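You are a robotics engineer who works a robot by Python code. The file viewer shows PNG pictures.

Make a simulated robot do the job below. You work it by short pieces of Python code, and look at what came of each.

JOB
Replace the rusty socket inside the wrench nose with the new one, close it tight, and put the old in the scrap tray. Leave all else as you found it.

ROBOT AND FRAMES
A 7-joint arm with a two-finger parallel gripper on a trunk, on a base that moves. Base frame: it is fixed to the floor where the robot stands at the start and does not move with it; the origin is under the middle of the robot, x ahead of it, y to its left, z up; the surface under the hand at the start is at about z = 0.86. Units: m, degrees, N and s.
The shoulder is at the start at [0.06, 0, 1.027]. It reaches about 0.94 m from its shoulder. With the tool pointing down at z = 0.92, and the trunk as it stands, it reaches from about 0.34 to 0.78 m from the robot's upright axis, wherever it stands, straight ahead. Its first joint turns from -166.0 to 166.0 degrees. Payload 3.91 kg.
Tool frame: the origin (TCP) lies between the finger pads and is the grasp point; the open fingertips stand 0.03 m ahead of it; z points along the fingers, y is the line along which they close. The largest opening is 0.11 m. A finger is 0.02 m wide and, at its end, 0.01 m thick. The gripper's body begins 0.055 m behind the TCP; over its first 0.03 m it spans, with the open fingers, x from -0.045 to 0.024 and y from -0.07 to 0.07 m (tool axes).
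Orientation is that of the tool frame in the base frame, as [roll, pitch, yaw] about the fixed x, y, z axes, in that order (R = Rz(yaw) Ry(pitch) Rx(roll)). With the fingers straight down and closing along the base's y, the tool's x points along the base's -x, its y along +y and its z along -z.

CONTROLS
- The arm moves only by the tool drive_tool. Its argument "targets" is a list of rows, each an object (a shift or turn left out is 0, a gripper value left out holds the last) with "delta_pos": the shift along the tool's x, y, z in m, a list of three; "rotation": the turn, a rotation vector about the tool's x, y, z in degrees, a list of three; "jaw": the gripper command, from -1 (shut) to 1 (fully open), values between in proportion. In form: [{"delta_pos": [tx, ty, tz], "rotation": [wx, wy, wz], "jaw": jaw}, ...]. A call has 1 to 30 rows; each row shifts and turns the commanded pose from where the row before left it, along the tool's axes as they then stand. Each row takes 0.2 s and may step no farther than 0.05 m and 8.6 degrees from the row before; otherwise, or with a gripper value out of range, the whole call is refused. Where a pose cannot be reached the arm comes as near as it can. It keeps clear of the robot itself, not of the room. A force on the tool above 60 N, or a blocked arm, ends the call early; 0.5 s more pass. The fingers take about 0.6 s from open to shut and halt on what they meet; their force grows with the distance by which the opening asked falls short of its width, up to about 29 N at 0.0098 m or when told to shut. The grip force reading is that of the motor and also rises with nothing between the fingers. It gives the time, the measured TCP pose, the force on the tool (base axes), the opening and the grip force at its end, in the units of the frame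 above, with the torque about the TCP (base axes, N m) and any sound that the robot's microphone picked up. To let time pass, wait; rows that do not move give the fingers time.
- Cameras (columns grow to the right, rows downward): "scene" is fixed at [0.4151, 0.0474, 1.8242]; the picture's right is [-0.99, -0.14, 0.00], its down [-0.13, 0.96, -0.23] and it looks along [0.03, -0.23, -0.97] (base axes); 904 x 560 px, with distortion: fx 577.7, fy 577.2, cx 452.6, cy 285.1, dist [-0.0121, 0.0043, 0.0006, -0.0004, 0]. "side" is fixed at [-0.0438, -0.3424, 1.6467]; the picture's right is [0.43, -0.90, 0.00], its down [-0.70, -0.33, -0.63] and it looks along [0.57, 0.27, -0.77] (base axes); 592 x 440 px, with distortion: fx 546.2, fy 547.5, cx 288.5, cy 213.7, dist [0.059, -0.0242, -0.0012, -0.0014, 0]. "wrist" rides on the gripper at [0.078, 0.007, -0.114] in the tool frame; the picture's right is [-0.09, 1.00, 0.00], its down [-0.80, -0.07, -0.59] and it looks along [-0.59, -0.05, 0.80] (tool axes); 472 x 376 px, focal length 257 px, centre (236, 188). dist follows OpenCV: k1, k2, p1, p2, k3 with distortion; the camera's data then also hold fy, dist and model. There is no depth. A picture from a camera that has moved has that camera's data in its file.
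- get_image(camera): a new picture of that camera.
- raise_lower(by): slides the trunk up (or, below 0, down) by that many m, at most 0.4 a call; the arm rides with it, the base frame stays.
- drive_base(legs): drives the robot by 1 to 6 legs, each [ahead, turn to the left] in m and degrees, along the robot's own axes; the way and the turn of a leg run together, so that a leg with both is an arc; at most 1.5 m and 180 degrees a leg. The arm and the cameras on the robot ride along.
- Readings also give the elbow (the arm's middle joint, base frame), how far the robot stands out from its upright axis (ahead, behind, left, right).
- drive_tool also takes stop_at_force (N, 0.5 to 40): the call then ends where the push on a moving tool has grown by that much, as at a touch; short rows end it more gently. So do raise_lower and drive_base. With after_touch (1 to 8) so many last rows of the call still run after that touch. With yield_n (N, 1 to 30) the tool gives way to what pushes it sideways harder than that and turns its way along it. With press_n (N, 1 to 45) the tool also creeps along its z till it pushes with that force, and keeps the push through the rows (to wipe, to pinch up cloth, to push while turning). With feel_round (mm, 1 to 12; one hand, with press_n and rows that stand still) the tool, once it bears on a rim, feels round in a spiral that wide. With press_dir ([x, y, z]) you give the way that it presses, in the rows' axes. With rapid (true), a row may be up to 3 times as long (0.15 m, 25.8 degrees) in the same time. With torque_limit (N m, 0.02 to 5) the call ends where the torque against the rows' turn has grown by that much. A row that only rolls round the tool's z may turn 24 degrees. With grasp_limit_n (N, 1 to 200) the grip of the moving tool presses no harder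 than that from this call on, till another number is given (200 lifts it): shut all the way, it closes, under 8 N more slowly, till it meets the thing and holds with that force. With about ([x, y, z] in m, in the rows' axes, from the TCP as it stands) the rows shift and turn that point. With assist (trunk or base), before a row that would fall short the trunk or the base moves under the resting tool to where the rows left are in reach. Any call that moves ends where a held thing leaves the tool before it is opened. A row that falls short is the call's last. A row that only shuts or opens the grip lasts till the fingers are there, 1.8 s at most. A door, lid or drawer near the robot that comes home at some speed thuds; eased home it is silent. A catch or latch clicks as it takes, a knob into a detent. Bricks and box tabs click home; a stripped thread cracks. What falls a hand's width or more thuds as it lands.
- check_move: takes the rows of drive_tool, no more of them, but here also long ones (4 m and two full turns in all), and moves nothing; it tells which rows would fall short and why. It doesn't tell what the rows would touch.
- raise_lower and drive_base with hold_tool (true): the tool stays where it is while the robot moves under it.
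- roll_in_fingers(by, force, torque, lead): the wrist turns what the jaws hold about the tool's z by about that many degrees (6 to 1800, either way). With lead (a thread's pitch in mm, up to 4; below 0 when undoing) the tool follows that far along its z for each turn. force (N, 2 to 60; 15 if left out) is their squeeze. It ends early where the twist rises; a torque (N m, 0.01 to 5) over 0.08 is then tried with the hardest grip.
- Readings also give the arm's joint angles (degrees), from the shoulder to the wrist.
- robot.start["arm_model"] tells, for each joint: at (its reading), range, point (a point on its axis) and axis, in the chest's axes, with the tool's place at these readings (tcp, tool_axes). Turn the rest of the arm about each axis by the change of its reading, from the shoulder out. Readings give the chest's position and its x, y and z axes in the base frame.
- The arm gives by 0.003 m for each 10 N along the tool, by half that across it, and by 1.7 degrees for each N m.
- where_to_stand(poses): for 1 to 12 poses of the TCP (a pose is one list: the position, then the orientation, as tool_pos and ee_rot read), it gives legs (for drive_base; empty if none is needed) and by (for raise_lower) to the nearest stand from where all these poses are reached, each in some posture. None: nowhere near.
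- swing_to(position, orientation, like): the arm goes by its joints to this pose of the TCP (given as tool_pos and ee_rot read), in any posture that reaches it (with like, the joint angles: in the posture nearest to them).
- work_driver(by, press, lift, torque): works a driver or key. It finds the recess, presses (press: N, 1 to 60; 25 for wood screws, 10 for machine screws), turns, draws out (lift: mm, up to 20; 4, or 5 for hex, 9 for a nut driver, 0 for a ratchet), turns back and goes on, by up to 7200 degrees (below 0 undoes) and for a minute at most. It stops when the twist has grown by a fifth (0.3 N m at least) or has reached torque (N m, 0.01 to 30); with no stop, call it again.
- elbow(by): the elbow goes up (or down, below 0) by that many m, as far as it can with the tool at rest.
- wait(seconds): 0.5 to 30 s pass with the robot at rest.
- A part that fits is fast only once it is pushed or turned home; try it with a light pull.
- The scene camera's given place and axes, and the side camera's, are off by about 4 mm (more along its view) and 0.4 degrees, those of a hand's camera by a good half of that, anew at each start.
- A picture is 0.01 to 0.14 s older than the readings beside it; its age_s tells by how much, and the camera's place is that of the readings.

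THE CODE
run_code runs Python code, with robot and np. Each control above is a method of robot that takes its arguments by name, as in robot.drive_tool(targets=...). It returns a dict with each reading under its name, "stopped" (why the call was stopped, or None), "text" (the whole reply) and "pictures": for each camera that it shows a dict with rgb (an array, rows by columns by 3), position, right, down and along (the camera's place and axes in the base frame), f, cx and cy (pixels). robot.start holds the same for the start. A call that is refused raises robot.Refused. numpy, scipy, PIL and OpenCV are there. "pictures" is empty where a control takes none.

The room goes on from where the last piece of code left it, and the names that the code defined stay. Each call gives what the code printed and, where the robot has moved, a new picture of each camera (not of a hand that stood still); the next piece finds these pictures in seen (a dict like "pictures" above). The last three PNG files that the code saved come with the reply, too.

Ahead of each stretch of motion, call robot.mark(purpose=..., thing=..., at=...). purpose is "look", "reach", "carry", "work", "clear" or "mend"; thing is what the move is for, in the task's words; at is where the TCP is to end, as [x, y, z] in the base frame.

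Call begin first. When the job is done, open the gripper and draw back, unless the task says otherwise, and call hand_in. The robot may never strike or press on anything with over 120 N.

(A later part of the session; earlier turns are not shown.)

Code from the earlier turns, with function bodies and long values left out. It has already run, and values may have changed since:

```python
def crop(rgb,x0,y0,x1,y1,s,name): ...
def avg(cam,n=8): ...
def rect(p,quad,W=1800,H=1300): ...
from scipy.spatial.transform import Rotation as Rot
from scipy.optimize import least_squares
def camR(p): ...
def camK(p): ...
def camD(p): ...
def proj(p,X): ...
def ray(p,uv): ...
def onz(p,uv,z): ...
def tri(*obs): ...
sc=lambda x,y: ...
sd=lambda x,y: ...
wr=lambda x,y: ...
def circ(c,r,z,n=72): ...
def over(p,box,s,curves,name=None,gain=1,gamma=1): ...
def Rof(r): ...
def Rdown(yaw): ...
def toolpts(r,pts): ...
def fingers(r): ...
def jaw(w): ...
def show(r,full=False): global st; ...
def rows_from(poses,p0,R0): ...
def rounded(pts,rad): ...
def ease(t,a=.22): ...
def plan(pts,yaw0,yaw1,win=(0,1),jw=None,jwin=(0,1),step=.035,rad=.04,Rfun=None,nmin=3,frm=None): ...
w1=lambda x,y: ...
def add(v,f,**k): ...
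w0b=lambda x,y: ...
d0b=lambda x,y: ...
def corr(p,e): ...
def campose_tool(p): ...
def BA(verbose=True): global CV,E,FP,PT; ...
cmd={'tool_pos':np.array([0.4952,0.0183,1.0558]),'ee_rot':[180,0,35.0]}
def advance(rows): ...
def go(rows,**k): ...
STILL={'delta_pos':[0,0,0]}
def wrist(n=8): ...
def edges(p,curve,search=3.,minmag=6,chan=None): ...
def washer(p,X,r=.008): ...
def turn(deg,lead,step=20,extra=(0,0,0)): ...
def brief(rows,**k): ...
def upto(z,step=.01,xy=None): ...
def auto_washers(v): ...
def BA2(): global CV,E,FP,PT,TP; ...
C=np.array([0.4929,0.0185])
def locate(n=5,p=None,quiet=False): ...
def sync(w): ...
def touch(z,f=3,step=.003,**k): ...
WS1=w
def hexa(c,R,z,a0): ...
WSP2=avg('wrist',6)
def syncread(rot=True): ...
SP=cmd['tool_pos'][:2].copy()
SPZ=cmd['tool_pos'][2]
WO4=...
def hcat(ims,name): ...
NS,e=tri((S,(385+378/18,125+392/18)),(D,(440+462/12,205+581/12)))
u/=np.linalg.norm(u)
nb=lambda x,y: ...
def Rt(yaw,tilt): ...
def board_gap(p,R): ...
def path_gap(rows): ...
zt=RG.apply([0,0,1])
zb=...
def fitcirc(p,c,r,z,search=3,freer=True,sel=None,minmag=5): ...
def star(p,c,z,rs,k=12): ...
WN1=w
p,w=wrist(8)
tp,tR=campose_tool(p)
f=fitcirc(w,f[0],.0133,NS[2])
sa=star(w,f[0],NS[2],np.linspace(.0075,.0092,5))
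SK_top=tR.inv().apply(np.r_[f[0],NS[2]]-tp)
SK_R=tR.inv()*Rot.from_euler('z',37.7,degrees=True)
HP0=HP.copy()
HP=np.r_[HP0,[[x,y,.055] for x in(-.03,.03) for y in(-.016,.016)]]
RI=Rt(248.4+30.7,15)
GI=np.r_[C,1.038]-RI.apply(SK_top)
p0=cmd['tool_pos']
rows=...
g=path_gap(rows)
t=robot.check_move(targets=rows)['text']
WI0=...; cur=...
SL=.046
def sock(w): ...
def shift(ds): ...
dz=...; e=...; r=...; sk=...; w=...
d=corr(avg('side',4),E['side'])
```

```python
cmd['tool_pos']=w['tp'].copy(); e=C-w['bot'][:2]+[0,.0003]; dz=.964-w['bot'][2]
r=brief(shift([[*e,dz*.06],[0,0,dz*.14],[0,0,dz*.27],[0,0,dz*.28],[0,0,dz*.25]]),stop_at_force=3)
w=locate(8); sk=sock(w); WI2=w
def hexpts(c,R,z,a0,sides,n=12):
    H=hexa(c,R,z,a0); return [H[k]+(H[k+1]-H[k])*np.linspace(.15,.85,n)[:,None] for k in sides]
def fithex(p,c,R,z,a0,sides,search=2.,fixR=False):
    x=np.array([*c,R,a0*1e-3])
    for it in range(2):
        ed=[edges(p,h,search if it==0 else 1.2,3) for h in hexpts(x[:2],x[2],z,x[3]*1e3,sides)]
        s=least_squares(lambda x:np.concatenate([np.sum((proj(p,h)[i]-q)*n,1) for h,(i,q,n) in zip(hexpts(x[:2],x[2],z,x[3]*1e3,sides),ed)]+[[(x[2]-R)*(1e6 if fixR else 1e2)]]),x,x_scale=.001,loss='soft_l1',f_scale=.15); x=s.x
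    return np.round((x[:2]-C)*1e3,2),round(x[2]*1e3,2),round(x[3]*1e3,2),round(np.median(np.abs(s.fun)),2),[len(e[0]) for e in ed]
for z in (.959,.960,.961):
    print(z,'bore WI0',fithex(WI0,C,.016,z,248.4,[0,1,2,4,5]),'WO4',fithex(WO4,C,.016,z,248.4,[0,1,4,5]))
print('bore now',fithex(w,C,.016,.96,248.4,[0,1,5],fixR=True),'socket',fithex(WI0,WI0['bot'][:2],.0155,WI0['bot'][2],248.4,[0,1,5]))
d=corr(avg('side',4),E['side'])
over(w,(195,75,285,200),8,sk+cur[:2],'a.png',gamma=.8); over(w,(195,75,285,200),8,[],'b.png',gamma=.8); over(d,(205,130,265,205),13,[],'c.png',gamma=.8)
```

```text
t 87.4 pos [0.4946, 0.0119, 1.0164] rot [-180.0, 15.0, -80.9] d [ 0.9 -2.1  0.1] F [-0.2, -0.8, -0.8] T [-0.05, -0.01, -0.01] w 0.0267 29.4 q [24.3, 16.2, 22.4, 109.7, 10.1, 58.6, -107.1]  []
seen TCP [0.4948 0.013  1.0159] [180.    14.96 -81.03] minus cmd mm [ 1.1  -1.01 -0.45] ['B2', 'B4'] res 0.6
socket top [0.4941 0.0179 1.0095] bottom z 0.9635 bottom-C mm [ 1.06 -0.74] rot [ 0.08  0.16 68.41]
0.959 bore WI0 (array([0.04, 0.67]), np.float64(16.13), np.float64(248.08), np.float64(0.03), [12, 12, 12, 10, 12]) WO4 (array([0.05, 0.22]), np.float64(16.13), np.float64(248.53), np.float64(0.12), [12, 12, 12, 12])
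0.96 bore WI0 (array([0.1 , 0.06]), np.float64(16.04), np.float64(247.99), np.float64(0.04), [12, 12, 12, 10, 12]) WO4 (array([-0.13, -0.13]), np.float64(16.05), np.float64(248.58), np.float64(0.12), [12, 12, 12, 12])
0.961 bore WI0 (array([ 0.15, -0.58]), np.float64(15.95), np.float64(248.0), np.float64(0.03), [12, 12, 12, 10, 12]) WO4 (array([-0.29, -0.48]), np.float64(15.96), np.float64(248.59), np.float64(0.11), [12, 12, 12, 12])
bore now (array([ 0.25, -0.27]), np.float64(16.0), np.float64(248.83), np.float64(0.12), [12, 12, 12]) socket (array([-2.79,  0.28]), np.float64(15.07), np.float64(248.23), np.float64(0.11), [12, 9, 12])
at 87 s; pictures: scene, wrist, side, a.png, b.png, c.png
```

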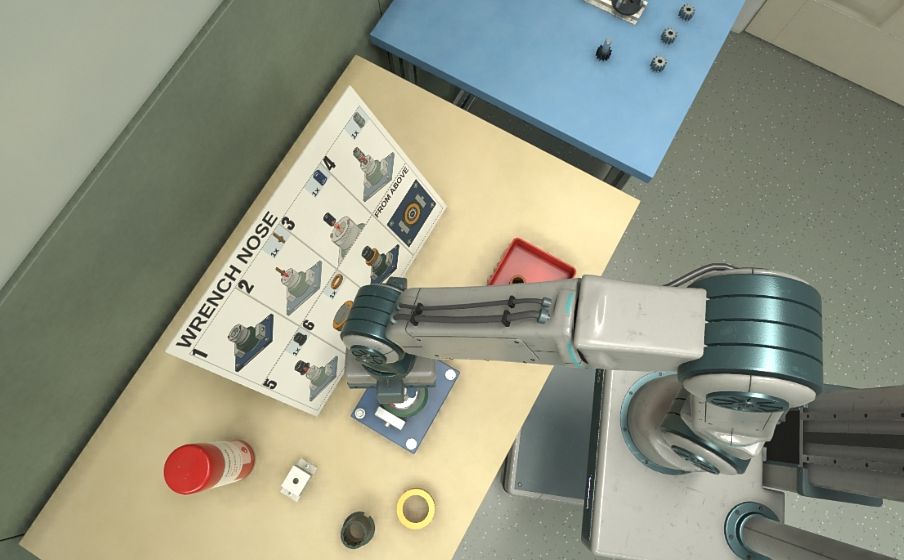

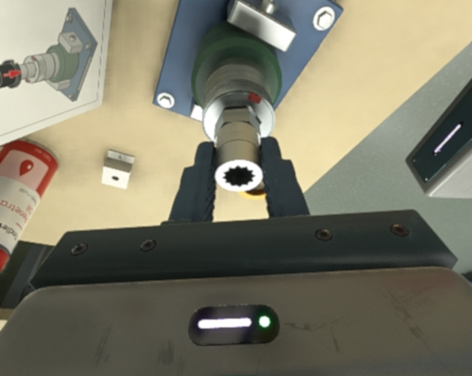

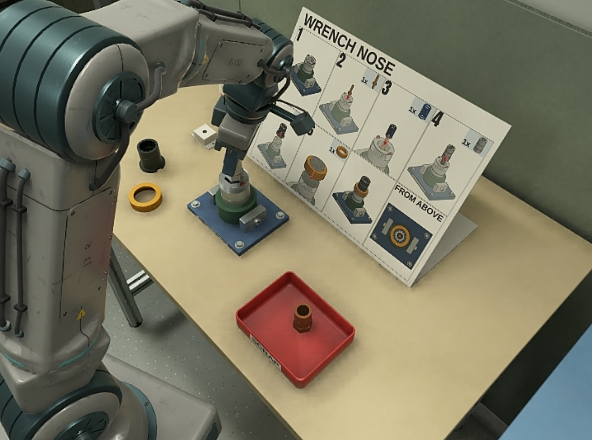

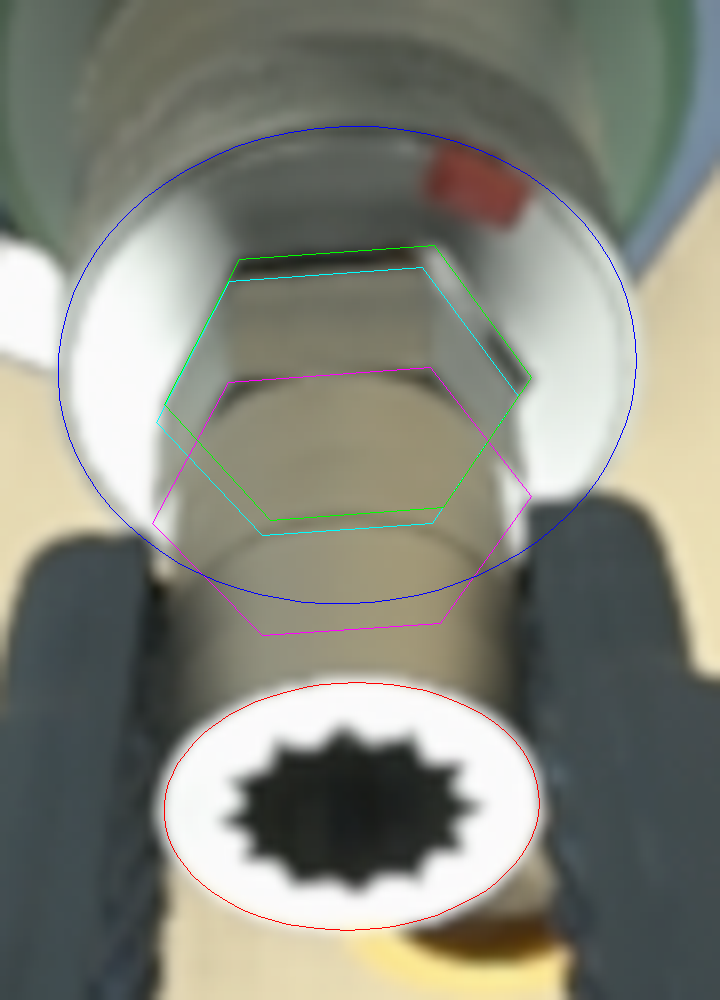

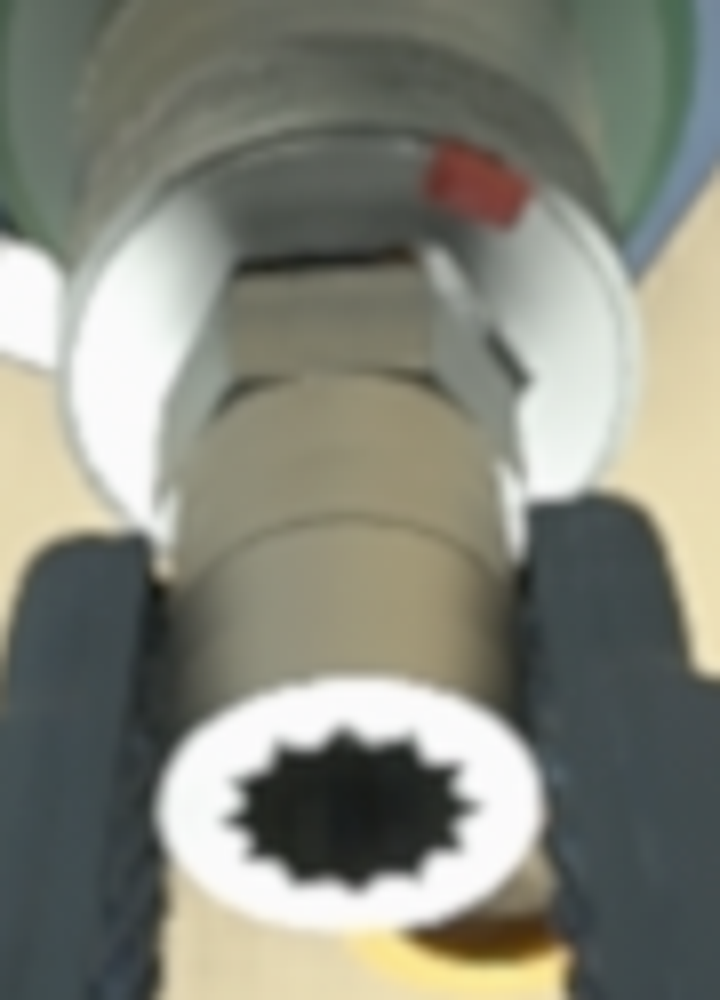

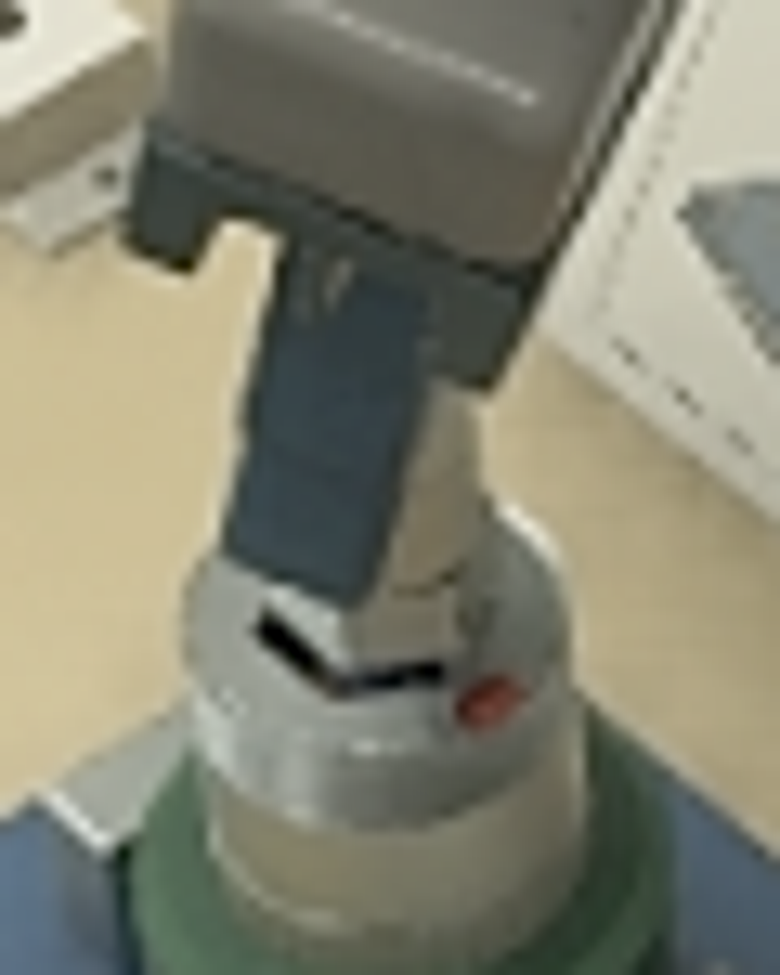

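```python
cmd['tool_pos']=w['tp'].copy()
r=brief(shift([[-.00085,.0008,-.0018]]))
w=locate(8); sk=sock(w); WI3=w
e=C+[0,.0002]-w['bot'][:2]; cmd['tool_pos']=w['tp'].copy()
xy=cmd['tool_pos'][:2]+e*.8; rot=list(cmd['ee_rot'])
r=brief(shift([[*e*.8,-.0005]]+[[0,0,-.002]]*2+[[0,0,-.003]]*5),stop_at_force=4)
w=locate(8); sk=sock(w); WI4=w; cmd['tool_pos']=w['tp'].copy(); cmd['ee_rot']=rot
d=corr(avg('side',4),E['side'])
over(w,(195,85,285,200),8,[],'b.png',gamma=.8); over(d,(205,130,265,205),13,[],'c.png',gamma=.8)
```

```text
t 87.9 pos [0.4935, 0.0112, 1.0147] rot [-179.9, 15.0, -80.9] d [-0.4 -2.6  0.6] F [0.5, 0.5, -1.1] T [-0.02, 0.0, 0.0] w 0.0267 28.8 q [24.3, 16.2, 22.4, 110.0, 10.1, 58.4, -107.2]  []
seen TCP [0.4938 0.0129 1.0145] [-179.99   14.99  -81.  ] minus cmd mm [-0.16 -0.91  0.44] ['B2', 'B4'] res 1.0
socket top [0.493  0.0177 1.0082] bottom z 0.9622 bottom-C mm [ 0.05 -0.82] rot [ 0.08  0.13 68.43]
t 89.8 pos [0.4941, 0.0126, 0.9977] rot [-179.9, 15.0, -80.9] d [ 0.4 -1.1  2.7] F [0.0, 0.6, -0.7] T [0.01, 0.0, -0.02] w 0.0267 28.9 q [24.0, 17.6, 22.3, 111.3, 9.9, 55.7, -107.3]  []
seen TCP [0.4939 0.0142 0.9977] [-179.98   15.    -81.07] minus cmd mm [0.17 0.46 2.66] ['B2', 'B4'] res 1.3
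socket top [0.4932 0.019  0.9914] bottom z 0.9454 bottom-C mm [0.2  0.47] rot [ 0.07  0.11 68.36]
at 90 s; pictures: scene, wrist, side, b.png, c.png
```

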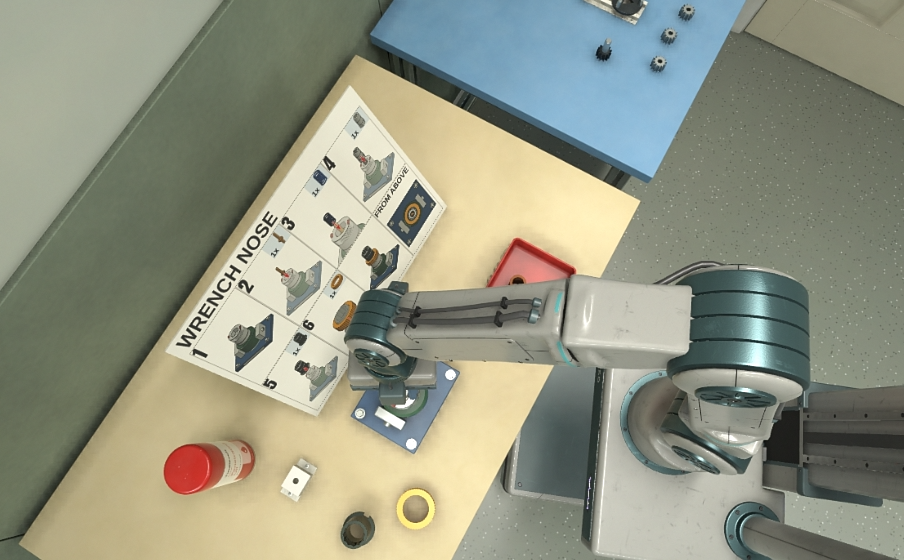

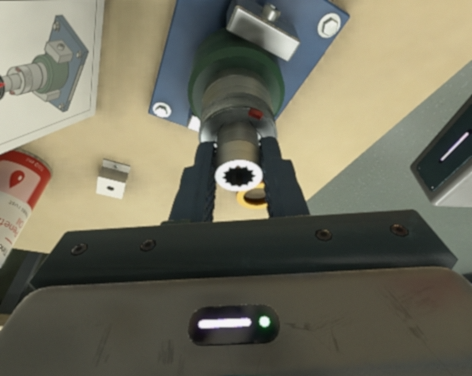

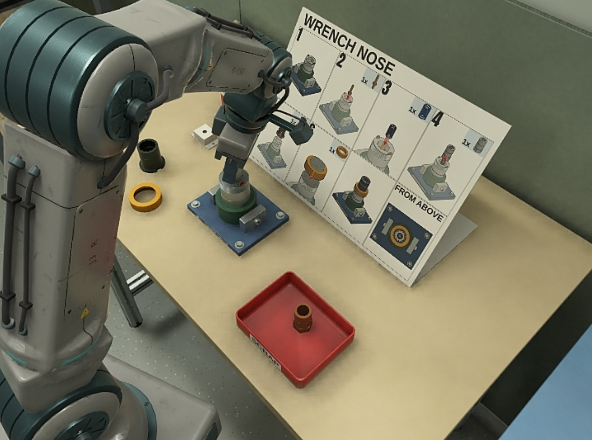

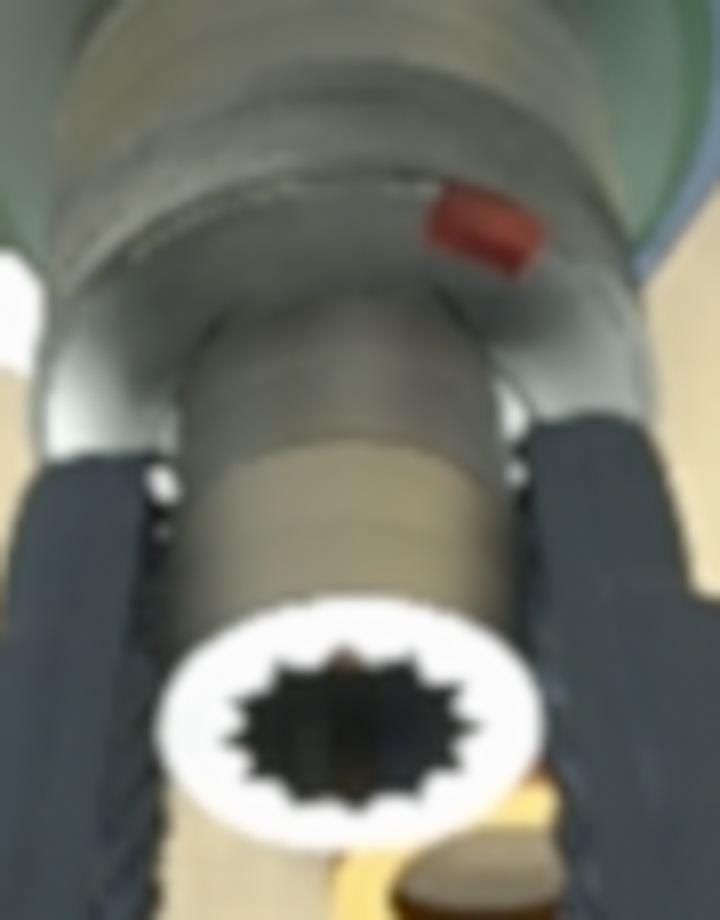

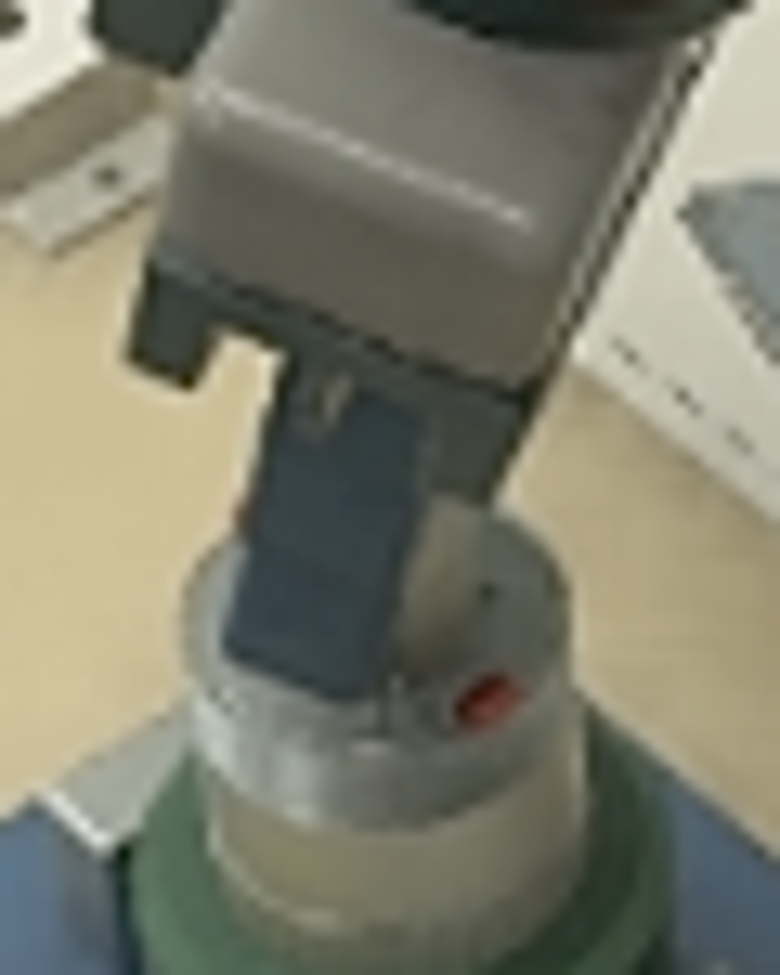

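```python
robot.mark(purpose='work',thing='new socket',at=[float(x) for x in w['tp']-[0,0,.001]])
r=brief(shift([[0,0,-.0015]]*3)+[STILL]*2,stop_at_force=6)
w=locate(8); sk=sock(w); WI5=w; cmd['tool_pos']=w['tp'].copy(); cmd['ee_rot']=rot
print(fitcirc(w,C,.0134,.9914))
```

```text
t 90.9 pos [0.4941, 0.0126, 0.9977] rot [-179.9, 15.0, -80.9] d [0. 0. 0.] F [-0.3, -1.0, 0.6] T [0.06, 0.0, 0.03] w 0.0267 29.0 q [24.0, 17.5, 22.3, 111.4, 9.9, 55.7, -107.4] stopped in row 3: the force on the tool changed by as much as was asked; the commanded pose now lies on the row's line, as far along as the tool got ["stopped in row 3: the force on the tool changed by as much as was asked; the commanded pose now lies on the row's line, as far along as the tool got"]
seen TCP [0.4938 0.0142 0.9976] [-179.91   15.01  -81.06] minus cmd mm [-0.28  1.63 -0.08] ['B2', 'B4'] res 1.3
socket top [0.4931 0.0191 0.9913] bottom z 0.9453 bottom-C mm [0.16 0.51] rot [ 0.03  0.08 68.35]
(array([0.4932, 0.0189]), np.float64(0.01366896349285117), np.float64(0.09720427434660166), 73)
at 91 s; pictures: scene, wrist, side
```

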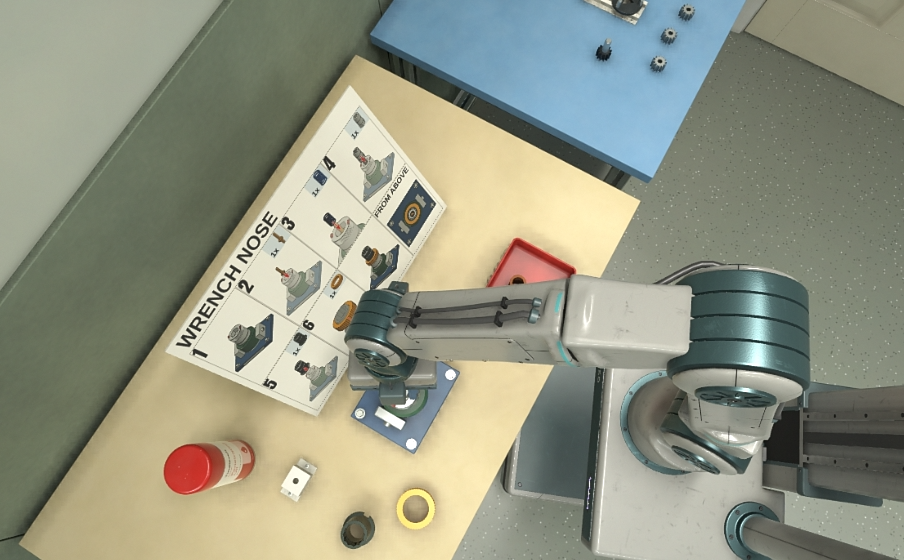

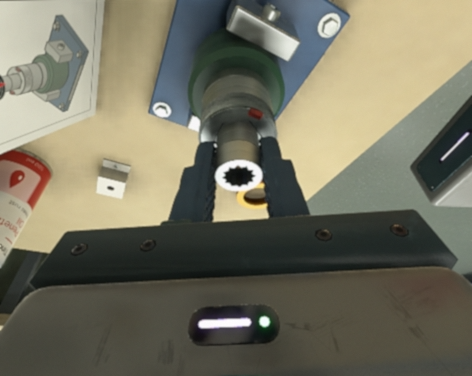

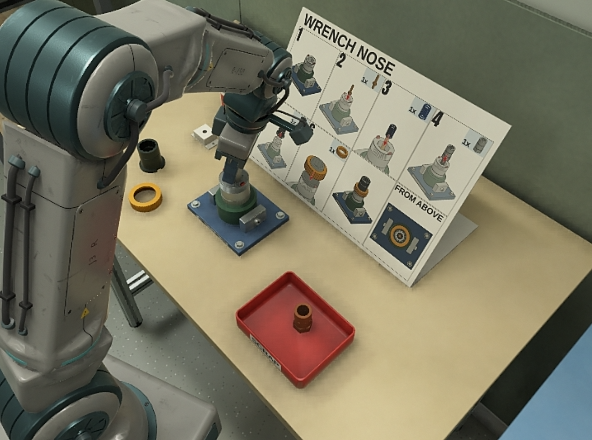

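```python
robot.mark(purpose='clear',thing='new socket',at=[0.494,0.014,1.05])
r=brief([{'jaw':jaw(.045)}])
robot.mark(purpose='reach',thing='outer sleeve of the wrench nose',at=[*SP,SPZ])
r=brief(plan([[*cmd['tool_pos'][:2],1.075],[*SP,1.03],[*SP,SPZ+.04]],0,0,rad=.045,frm=cmd,step=.04,Rfun=lambda w:Rt(279.1-30.7*w,15*(1-w)),win=(.12,.8),jw=(.045,.062),jwin=(.1,.7)))
p,w=wrist(6); tp,tR=campose_tool(p); ZT=.908
f=fitcirc(w,SP,.02,ZT,search=5); print(tp,tR.as_euler('xyz',degrees=True),f,star(w,f[0],ZT,np.linspace(.0145,.016,5)))
for W_,z,c in ((WS1,1.008,C),(corr(WSP2,E['wrist']),ZT,SP)):
    f2=fitcirc(W_,c,.02,z); print(f2,star(W_,f2[0],z,np.linspace(.0145,.016,5)))
over(w,(185,75,295,185),8,[circ(f[0],f[1],ZT),circ(f[0],.025,.864)],'a.png',gamma=.7)
S4=corr(avg('scene',6),E['scene']); D4=corr(avg('side',6),E['side'])
cur2=[circ(C,.0133,.992)]
over(S4,(375,365,430,420),14,[],'b.png'); over(D4,(210,150,260,205),16,[circ(C,.013,.992)],'c.png',gamma=.8)
```

```text
t 91.7 pos [0.4925, 0.0109, 0.9977] rot [-180.0, 15.1, -80.4] d [-1.3 -3.3  0.1] F [0.63, 0.9, 0.31] T [-0.01, -0.01, -0.03] w 0.0447 0.1 q [24.3, 17.5, 22.4, 111.4, 9.9, 55.8, -108.0]  []
t 94.5 pos [0.5334, 0.2331, 0.947] rot [-179.9, 0.2, -111.2] d [-0.4 -0.8  0.9] F [0.5, -0.6, 0.2] T [-0.02, -0.01, 0.01] w 0.0624 0.0 q [-11.8, 31.8, 19.5, 96.9, -12.5, 53.3, -32.6]  []
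[0.5342 0.2334 0.9472] [ 179.9961    0.1845 -111.5854] (array([0.5343, 0.2338]), np.float64(0.020002913221651767), np.float64(0.09777350785717207), 73) (np.float64(8.174160848721472), np.float64(10.159394232802589))
(array([0.4931, 0.0192]), np.float64(0.020125225724251187), np.float64(0.09870722328065898), 69) (np.float64(8.2703452320192), np.float64(8.383186296460694))
(array([0.5348, 0.2338]), np.float64(0.020029553450459498), np.float64(0.1274111421607935), 71) (np.float64(8.298551719880367), np.float64(9.663018937374703))
at 94 s; pictures: scene, wrist, side, a.png, b.png, c.png
```

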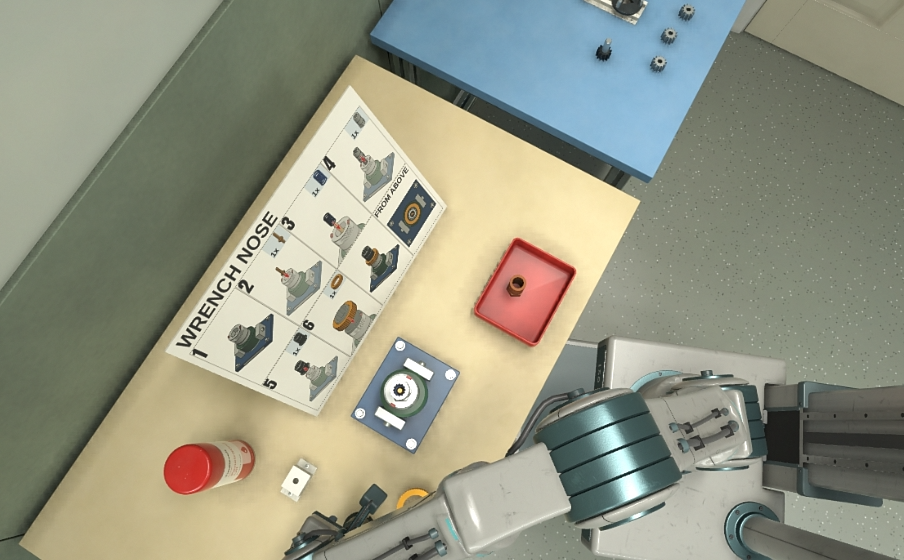

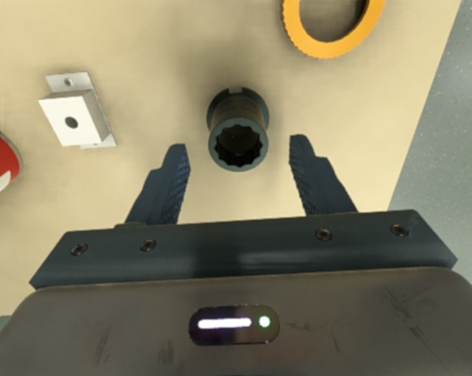

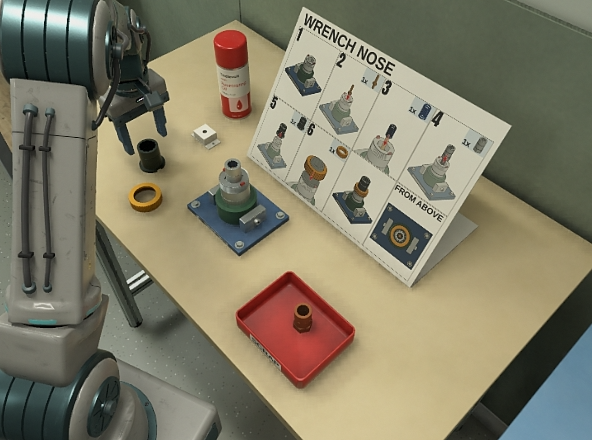

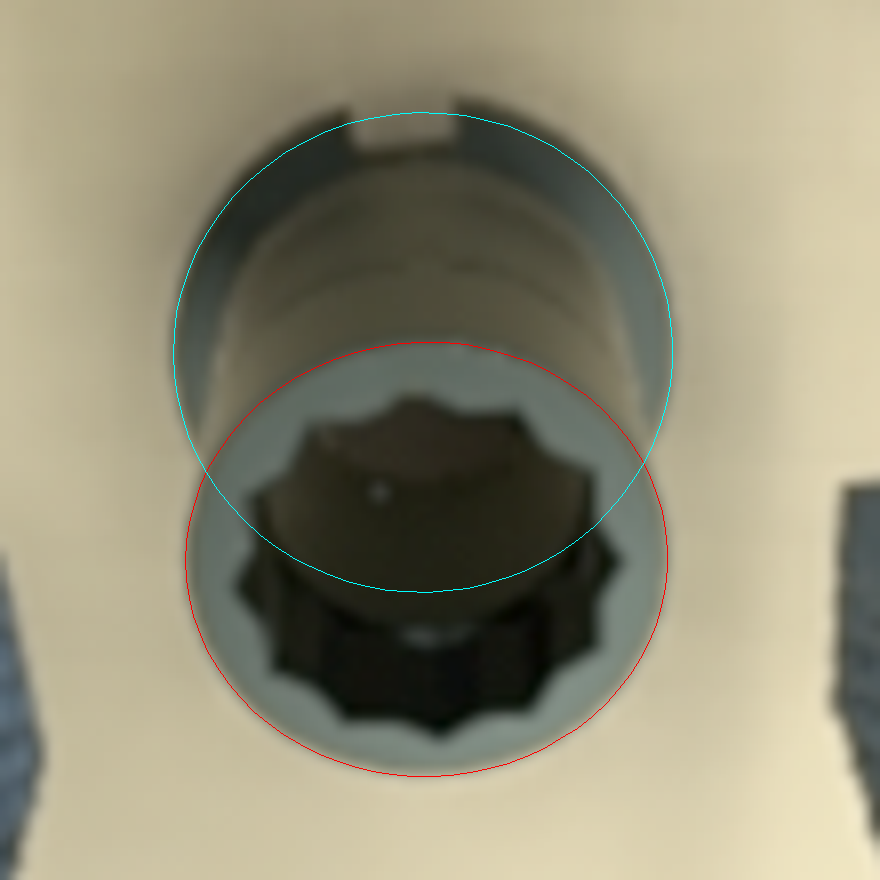

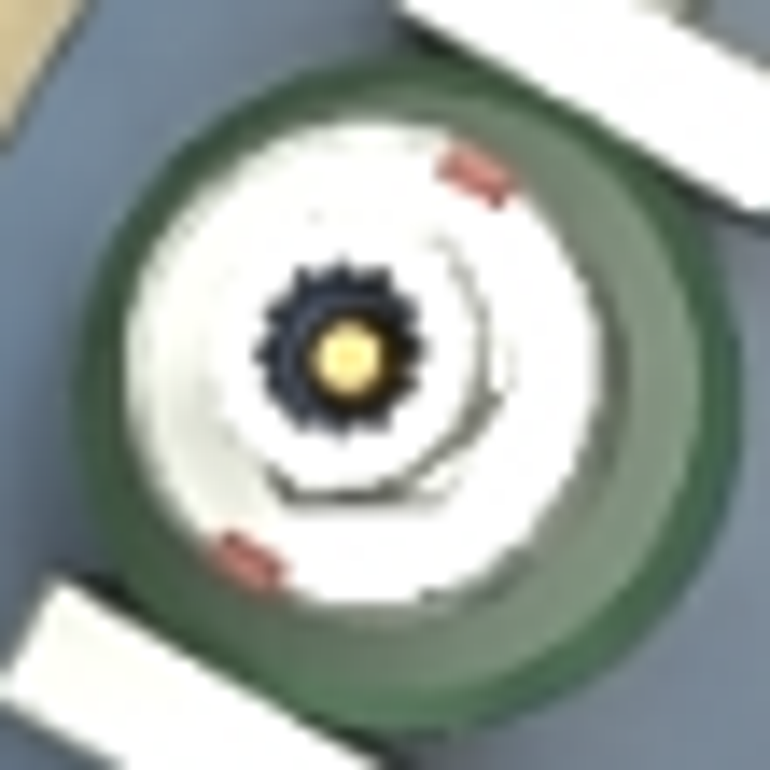

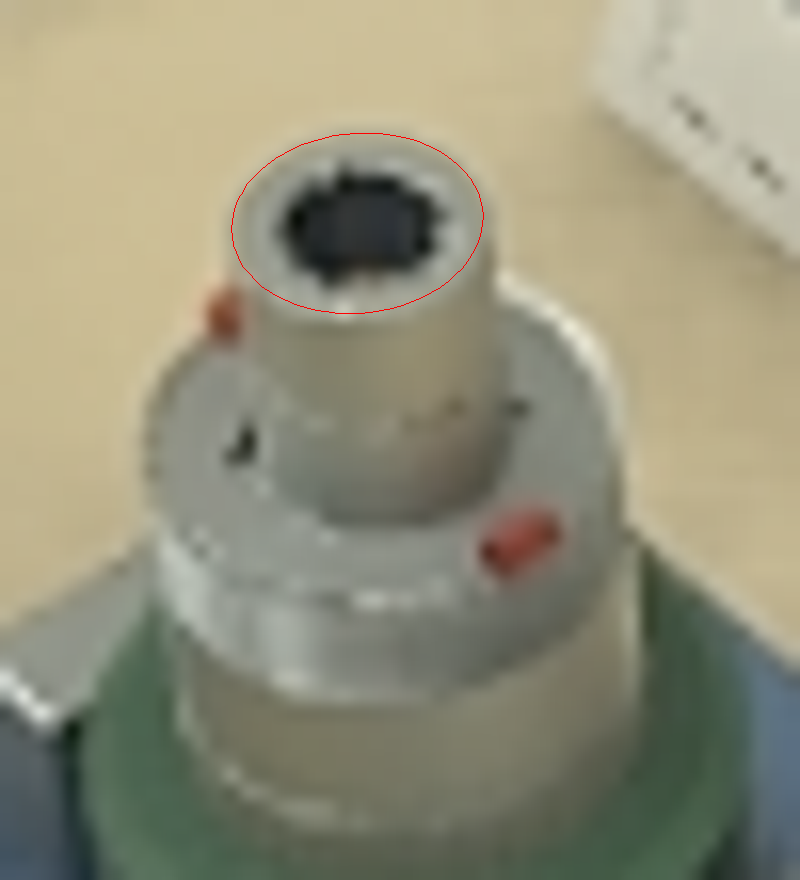

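```python
cmd['tool_pos']=tp.copy(); cmd['ee_rot']=[180,.12,248.45]
r=brief(plan([[*f[0],.93],[*f[0],.9058]],248.4,248.4,rad=.01,frm=cmd,step=.014))
p,w=wrist(5); tp,tR=campose_tool(p); f=fitcirc(w,f[0],.02,ZT,search=4); d=tR.inv().apply(np.r_[f[0],.892]-tp); print('axis in tool',d*1e3)
r=brief([{'delta_pos':[float(d[0]*.7),float(d[1]*.8),0],'jaw':jaw(.048)},{'jaw':-1},STILL])
p,w=wrist(6); tp,tR=campose_tool(p); f=fitcirc(w,f[0],.02,ZT,search=3,freer=False); sa=star(w,f[0],ZT,np.linspace(.0145,.016,5)); WG=w
SV_top=tR.inv().apply(np.r_[f[0],ZT]-tp); SV_R=tR.inv()*Rot.from_euler('z',60+sa[0],degrees=True); print(f,sa,SV_top,tR.as_euler('xyz',degrees=True))
cmd['tool_pos']=tp.copy()
yw=248.4+(8.3-sa[0]); GS=np.r_[C,1.05]-Rdown(yw).apply(SV_top)
robot.mark(purpose='carry',thing='outer sleeve of the wrench nose',at=[*C,1.005])
r=brief(plan([[*tp[:2],1.075],[*GS[:2],1.075],GS],248.4,yw,rad=.06,frm=cmd,step=.035))
def sleeve(w):
    top=w['tp']+w['tR'].apply(SV_top); R=w['tR']*SV_R; bot=top+R.apply([0,0,-.048]); w['bot']=bot; w['top']=top
    print('sleeve top',top,'bottom z',round(bot[2],4),'bottom-C mm',np.round((bot[:2]-C)*1e3,2),'rot',np.round(R.as_euler('xyz',degrees=True),2))
    return [top+R.apply(x) for x in (circ([0,0],.02,0),circ([0,0],.025,-.048))]
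w=locate(8); sk=sleeve(w); WV0=w
d=corr(avg('side',4),E['side'])
over(w,(185,65,295,220),7,sk+cur[:2],'a.png',gamma=.7); over(d,(200,115,270,205),11,sk+cur[:2],'c.png',gamma=.8)
```

```text
t 95.6 pos [0.5335, 0.2328, 0.9046] rot [-179.9, 0.3, -111.2] d [-0.8 -1.  -1.2] F [0.2, 0.4, -1.0] T [-0.01, 0.02, -0.01] w 0.0624 0.1 q [-12.7, 35.4, 18.4, 98.8, -14.0, 47.9, -31.4]  []
axis in tool [ 0.1257  0.2006 11.2712]
t 96.8 pos [0.5335, 0.2331, 0.9048] rot [-179.9, 0.3, -111.2] d [-0.6 -0.7 -1. ] F [-0.74, -0.73, 0.17] T [0.02, 0.01, 0.0] w 0.0398 29.3 q [-12.7, 35.4, 18.4, 98.7, -14.0, 48.0, -31.4]  []
(array([0.5347, 0.2335]), 0.02, np.float64(0.2082423715738325), 63) (np.float64(8.278414791635514), np.float64(9.043392256140915)) [ 0.0004 -0.0001 -0.0046] [-179.991     0.1826 -111.4618]
t 100.2 pos [0.4919, 0.0161, 1.0469] rot [-179.9, -0.1, -111.3] d [-1.  -2.8  1.5] F [0.6, 0.1, -2.6] T [-0.03, 0.0, 0.01] w 0.0398 29.0 q [10.6, 11.3, 14.8, 108.6, -3.4, 60.4, -63.1]  []
seen TCP [0.4931 0.0192 1.0464] [-179.85   -0.15 -111.38] minus cmd mm [0.16 0.38 0.99] ['B1', 'B2'] res 0.9
sleeve top [0.4931 0.0189 1.051 ] bottom z 1.003 bottom-C mm [0.16 0.1 ] rot [-0.14  0.33 68.36]
at 100 s; pictures: scene, wrist, side, a.png, c.png
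```

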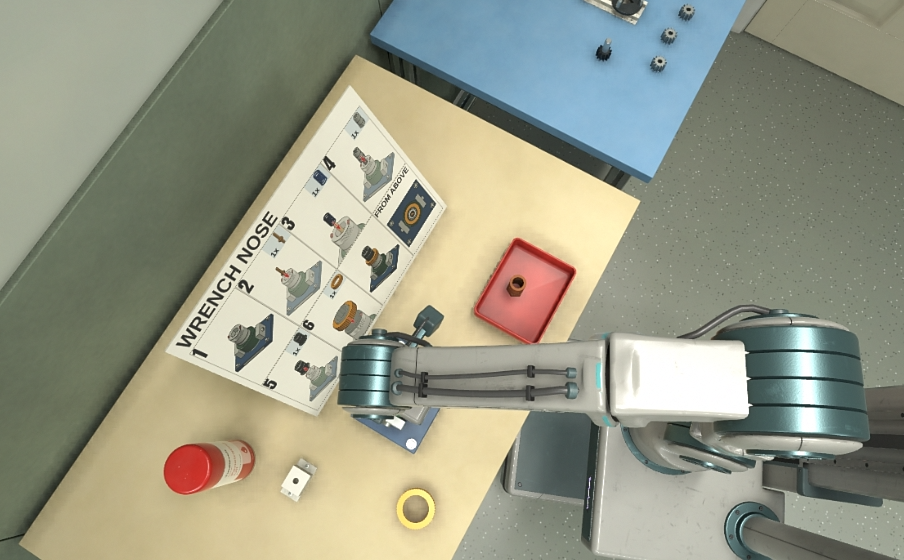

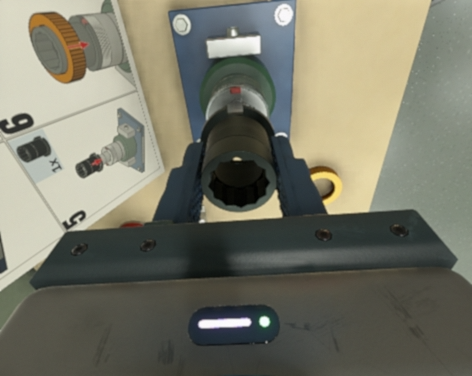

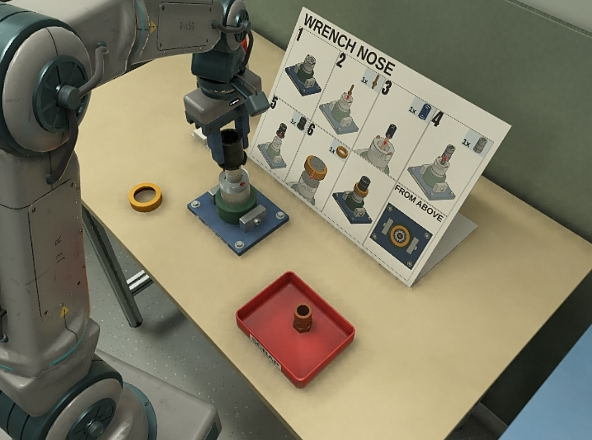

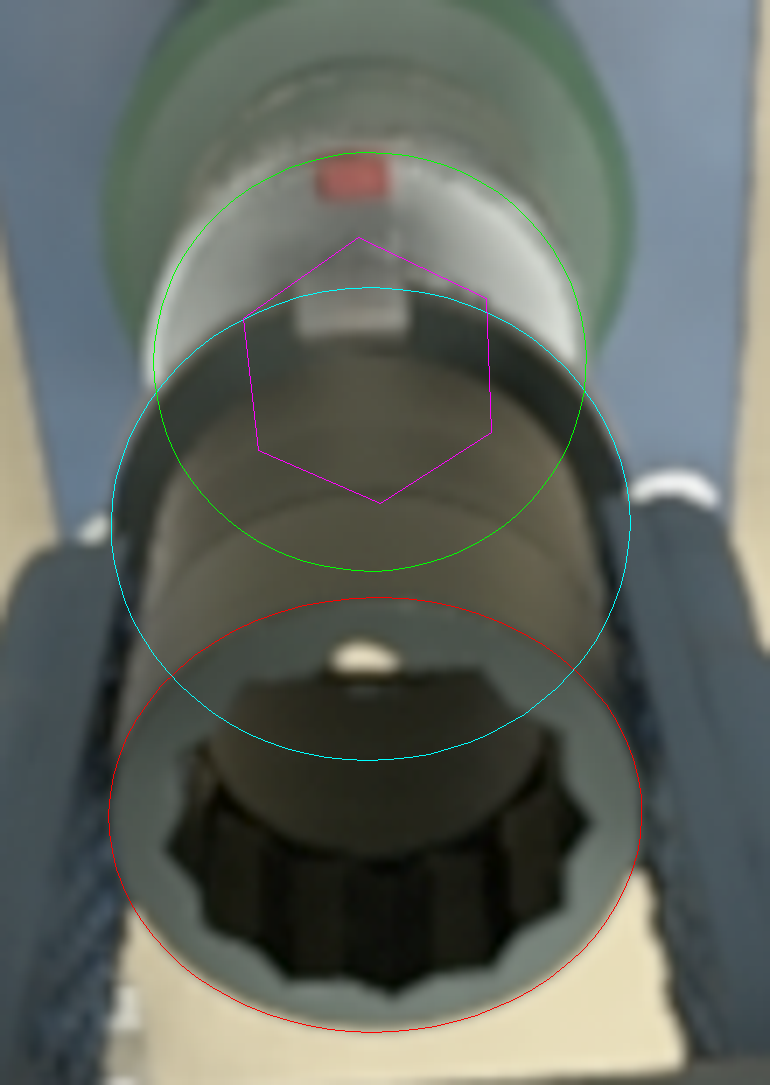

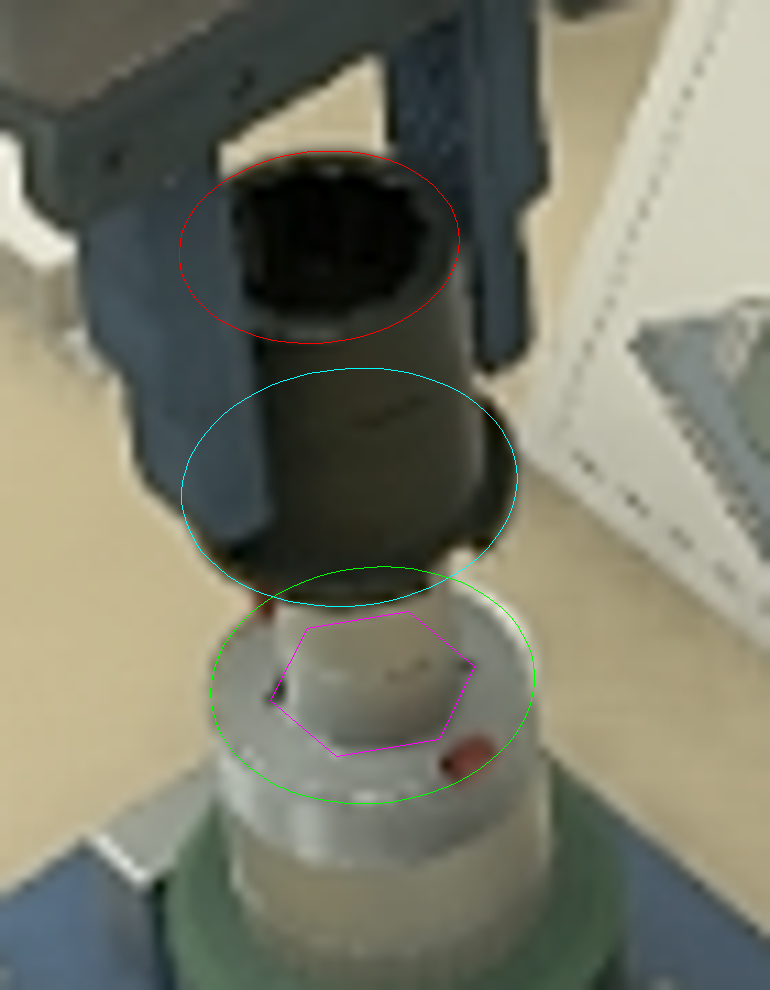

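```python
rot=[180,0,248.5]; cmd['ee_rot']=rot
def lower(w,z,step=.004,gain=.7,f=4,off=(0,0)):
    cmd['tool_pos']=w['tp'].copy(); cmd['ee_rot']=rot
    e=(C+off-w['bot'][:2])*gain; dz=z-w['bot'][2]; n=int(np.ceil((-dz-.001)/step))
    r=brief(shift([[*e,-.001]]+[[0,0,(dz+.001)/n]]*n),stop_at_force=f); cmd['ee_rot']=rot
    return r
for z,step in ((.968,.0045),(.955,.0025)):
    r=lower(w,z,step,f=5); w=locate(6); sk=sleeve(w)
    if r['stopped']: break
d=corr(avg('side',4),E['side'])
over(w,(185,75,295,220),7,[],'a.png',gamma=.7); over(d,(200,125,270,205),11,[],'c.png',gamma=.8)
```

```text
t 101.9 pos [0.4918, 0.0179, 1.0348] rot [-179.8, -0.1, -111.3] d [0. 0. 0.] F [0.6, -0.1, -2.0] T [-0.04, 0.03, -0.01] w 0.0398 29.3 q [10.5, 11.9, 14.7, 109.8, -3.6, 58.6, -62.9] stopped in row 6: the force on the tool changed by as much as was asked; the commanded pose now lies on the row's line, as far along as the tool got ["stopped in row 6: the force on the tool changed by as much as was asked; the commanded pose now lies on the row's line, as far along as the tool got"]
seen TCP [0.4925 0.0191 1.0358] [-179.94   -0.12 -111.44] minus cmd mm [0.73 1.16 0.99] ['B1', 'B2'] res 1.1
sleeve top [0.4925 0.0187 1.0403] bottom z 0.9923 bottom-C mm [-0.46 -0.05] rot [-0.05  0.3  68.3 ]
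at 102 s; pictures: scene, wrist, side, a.png, c.png
```

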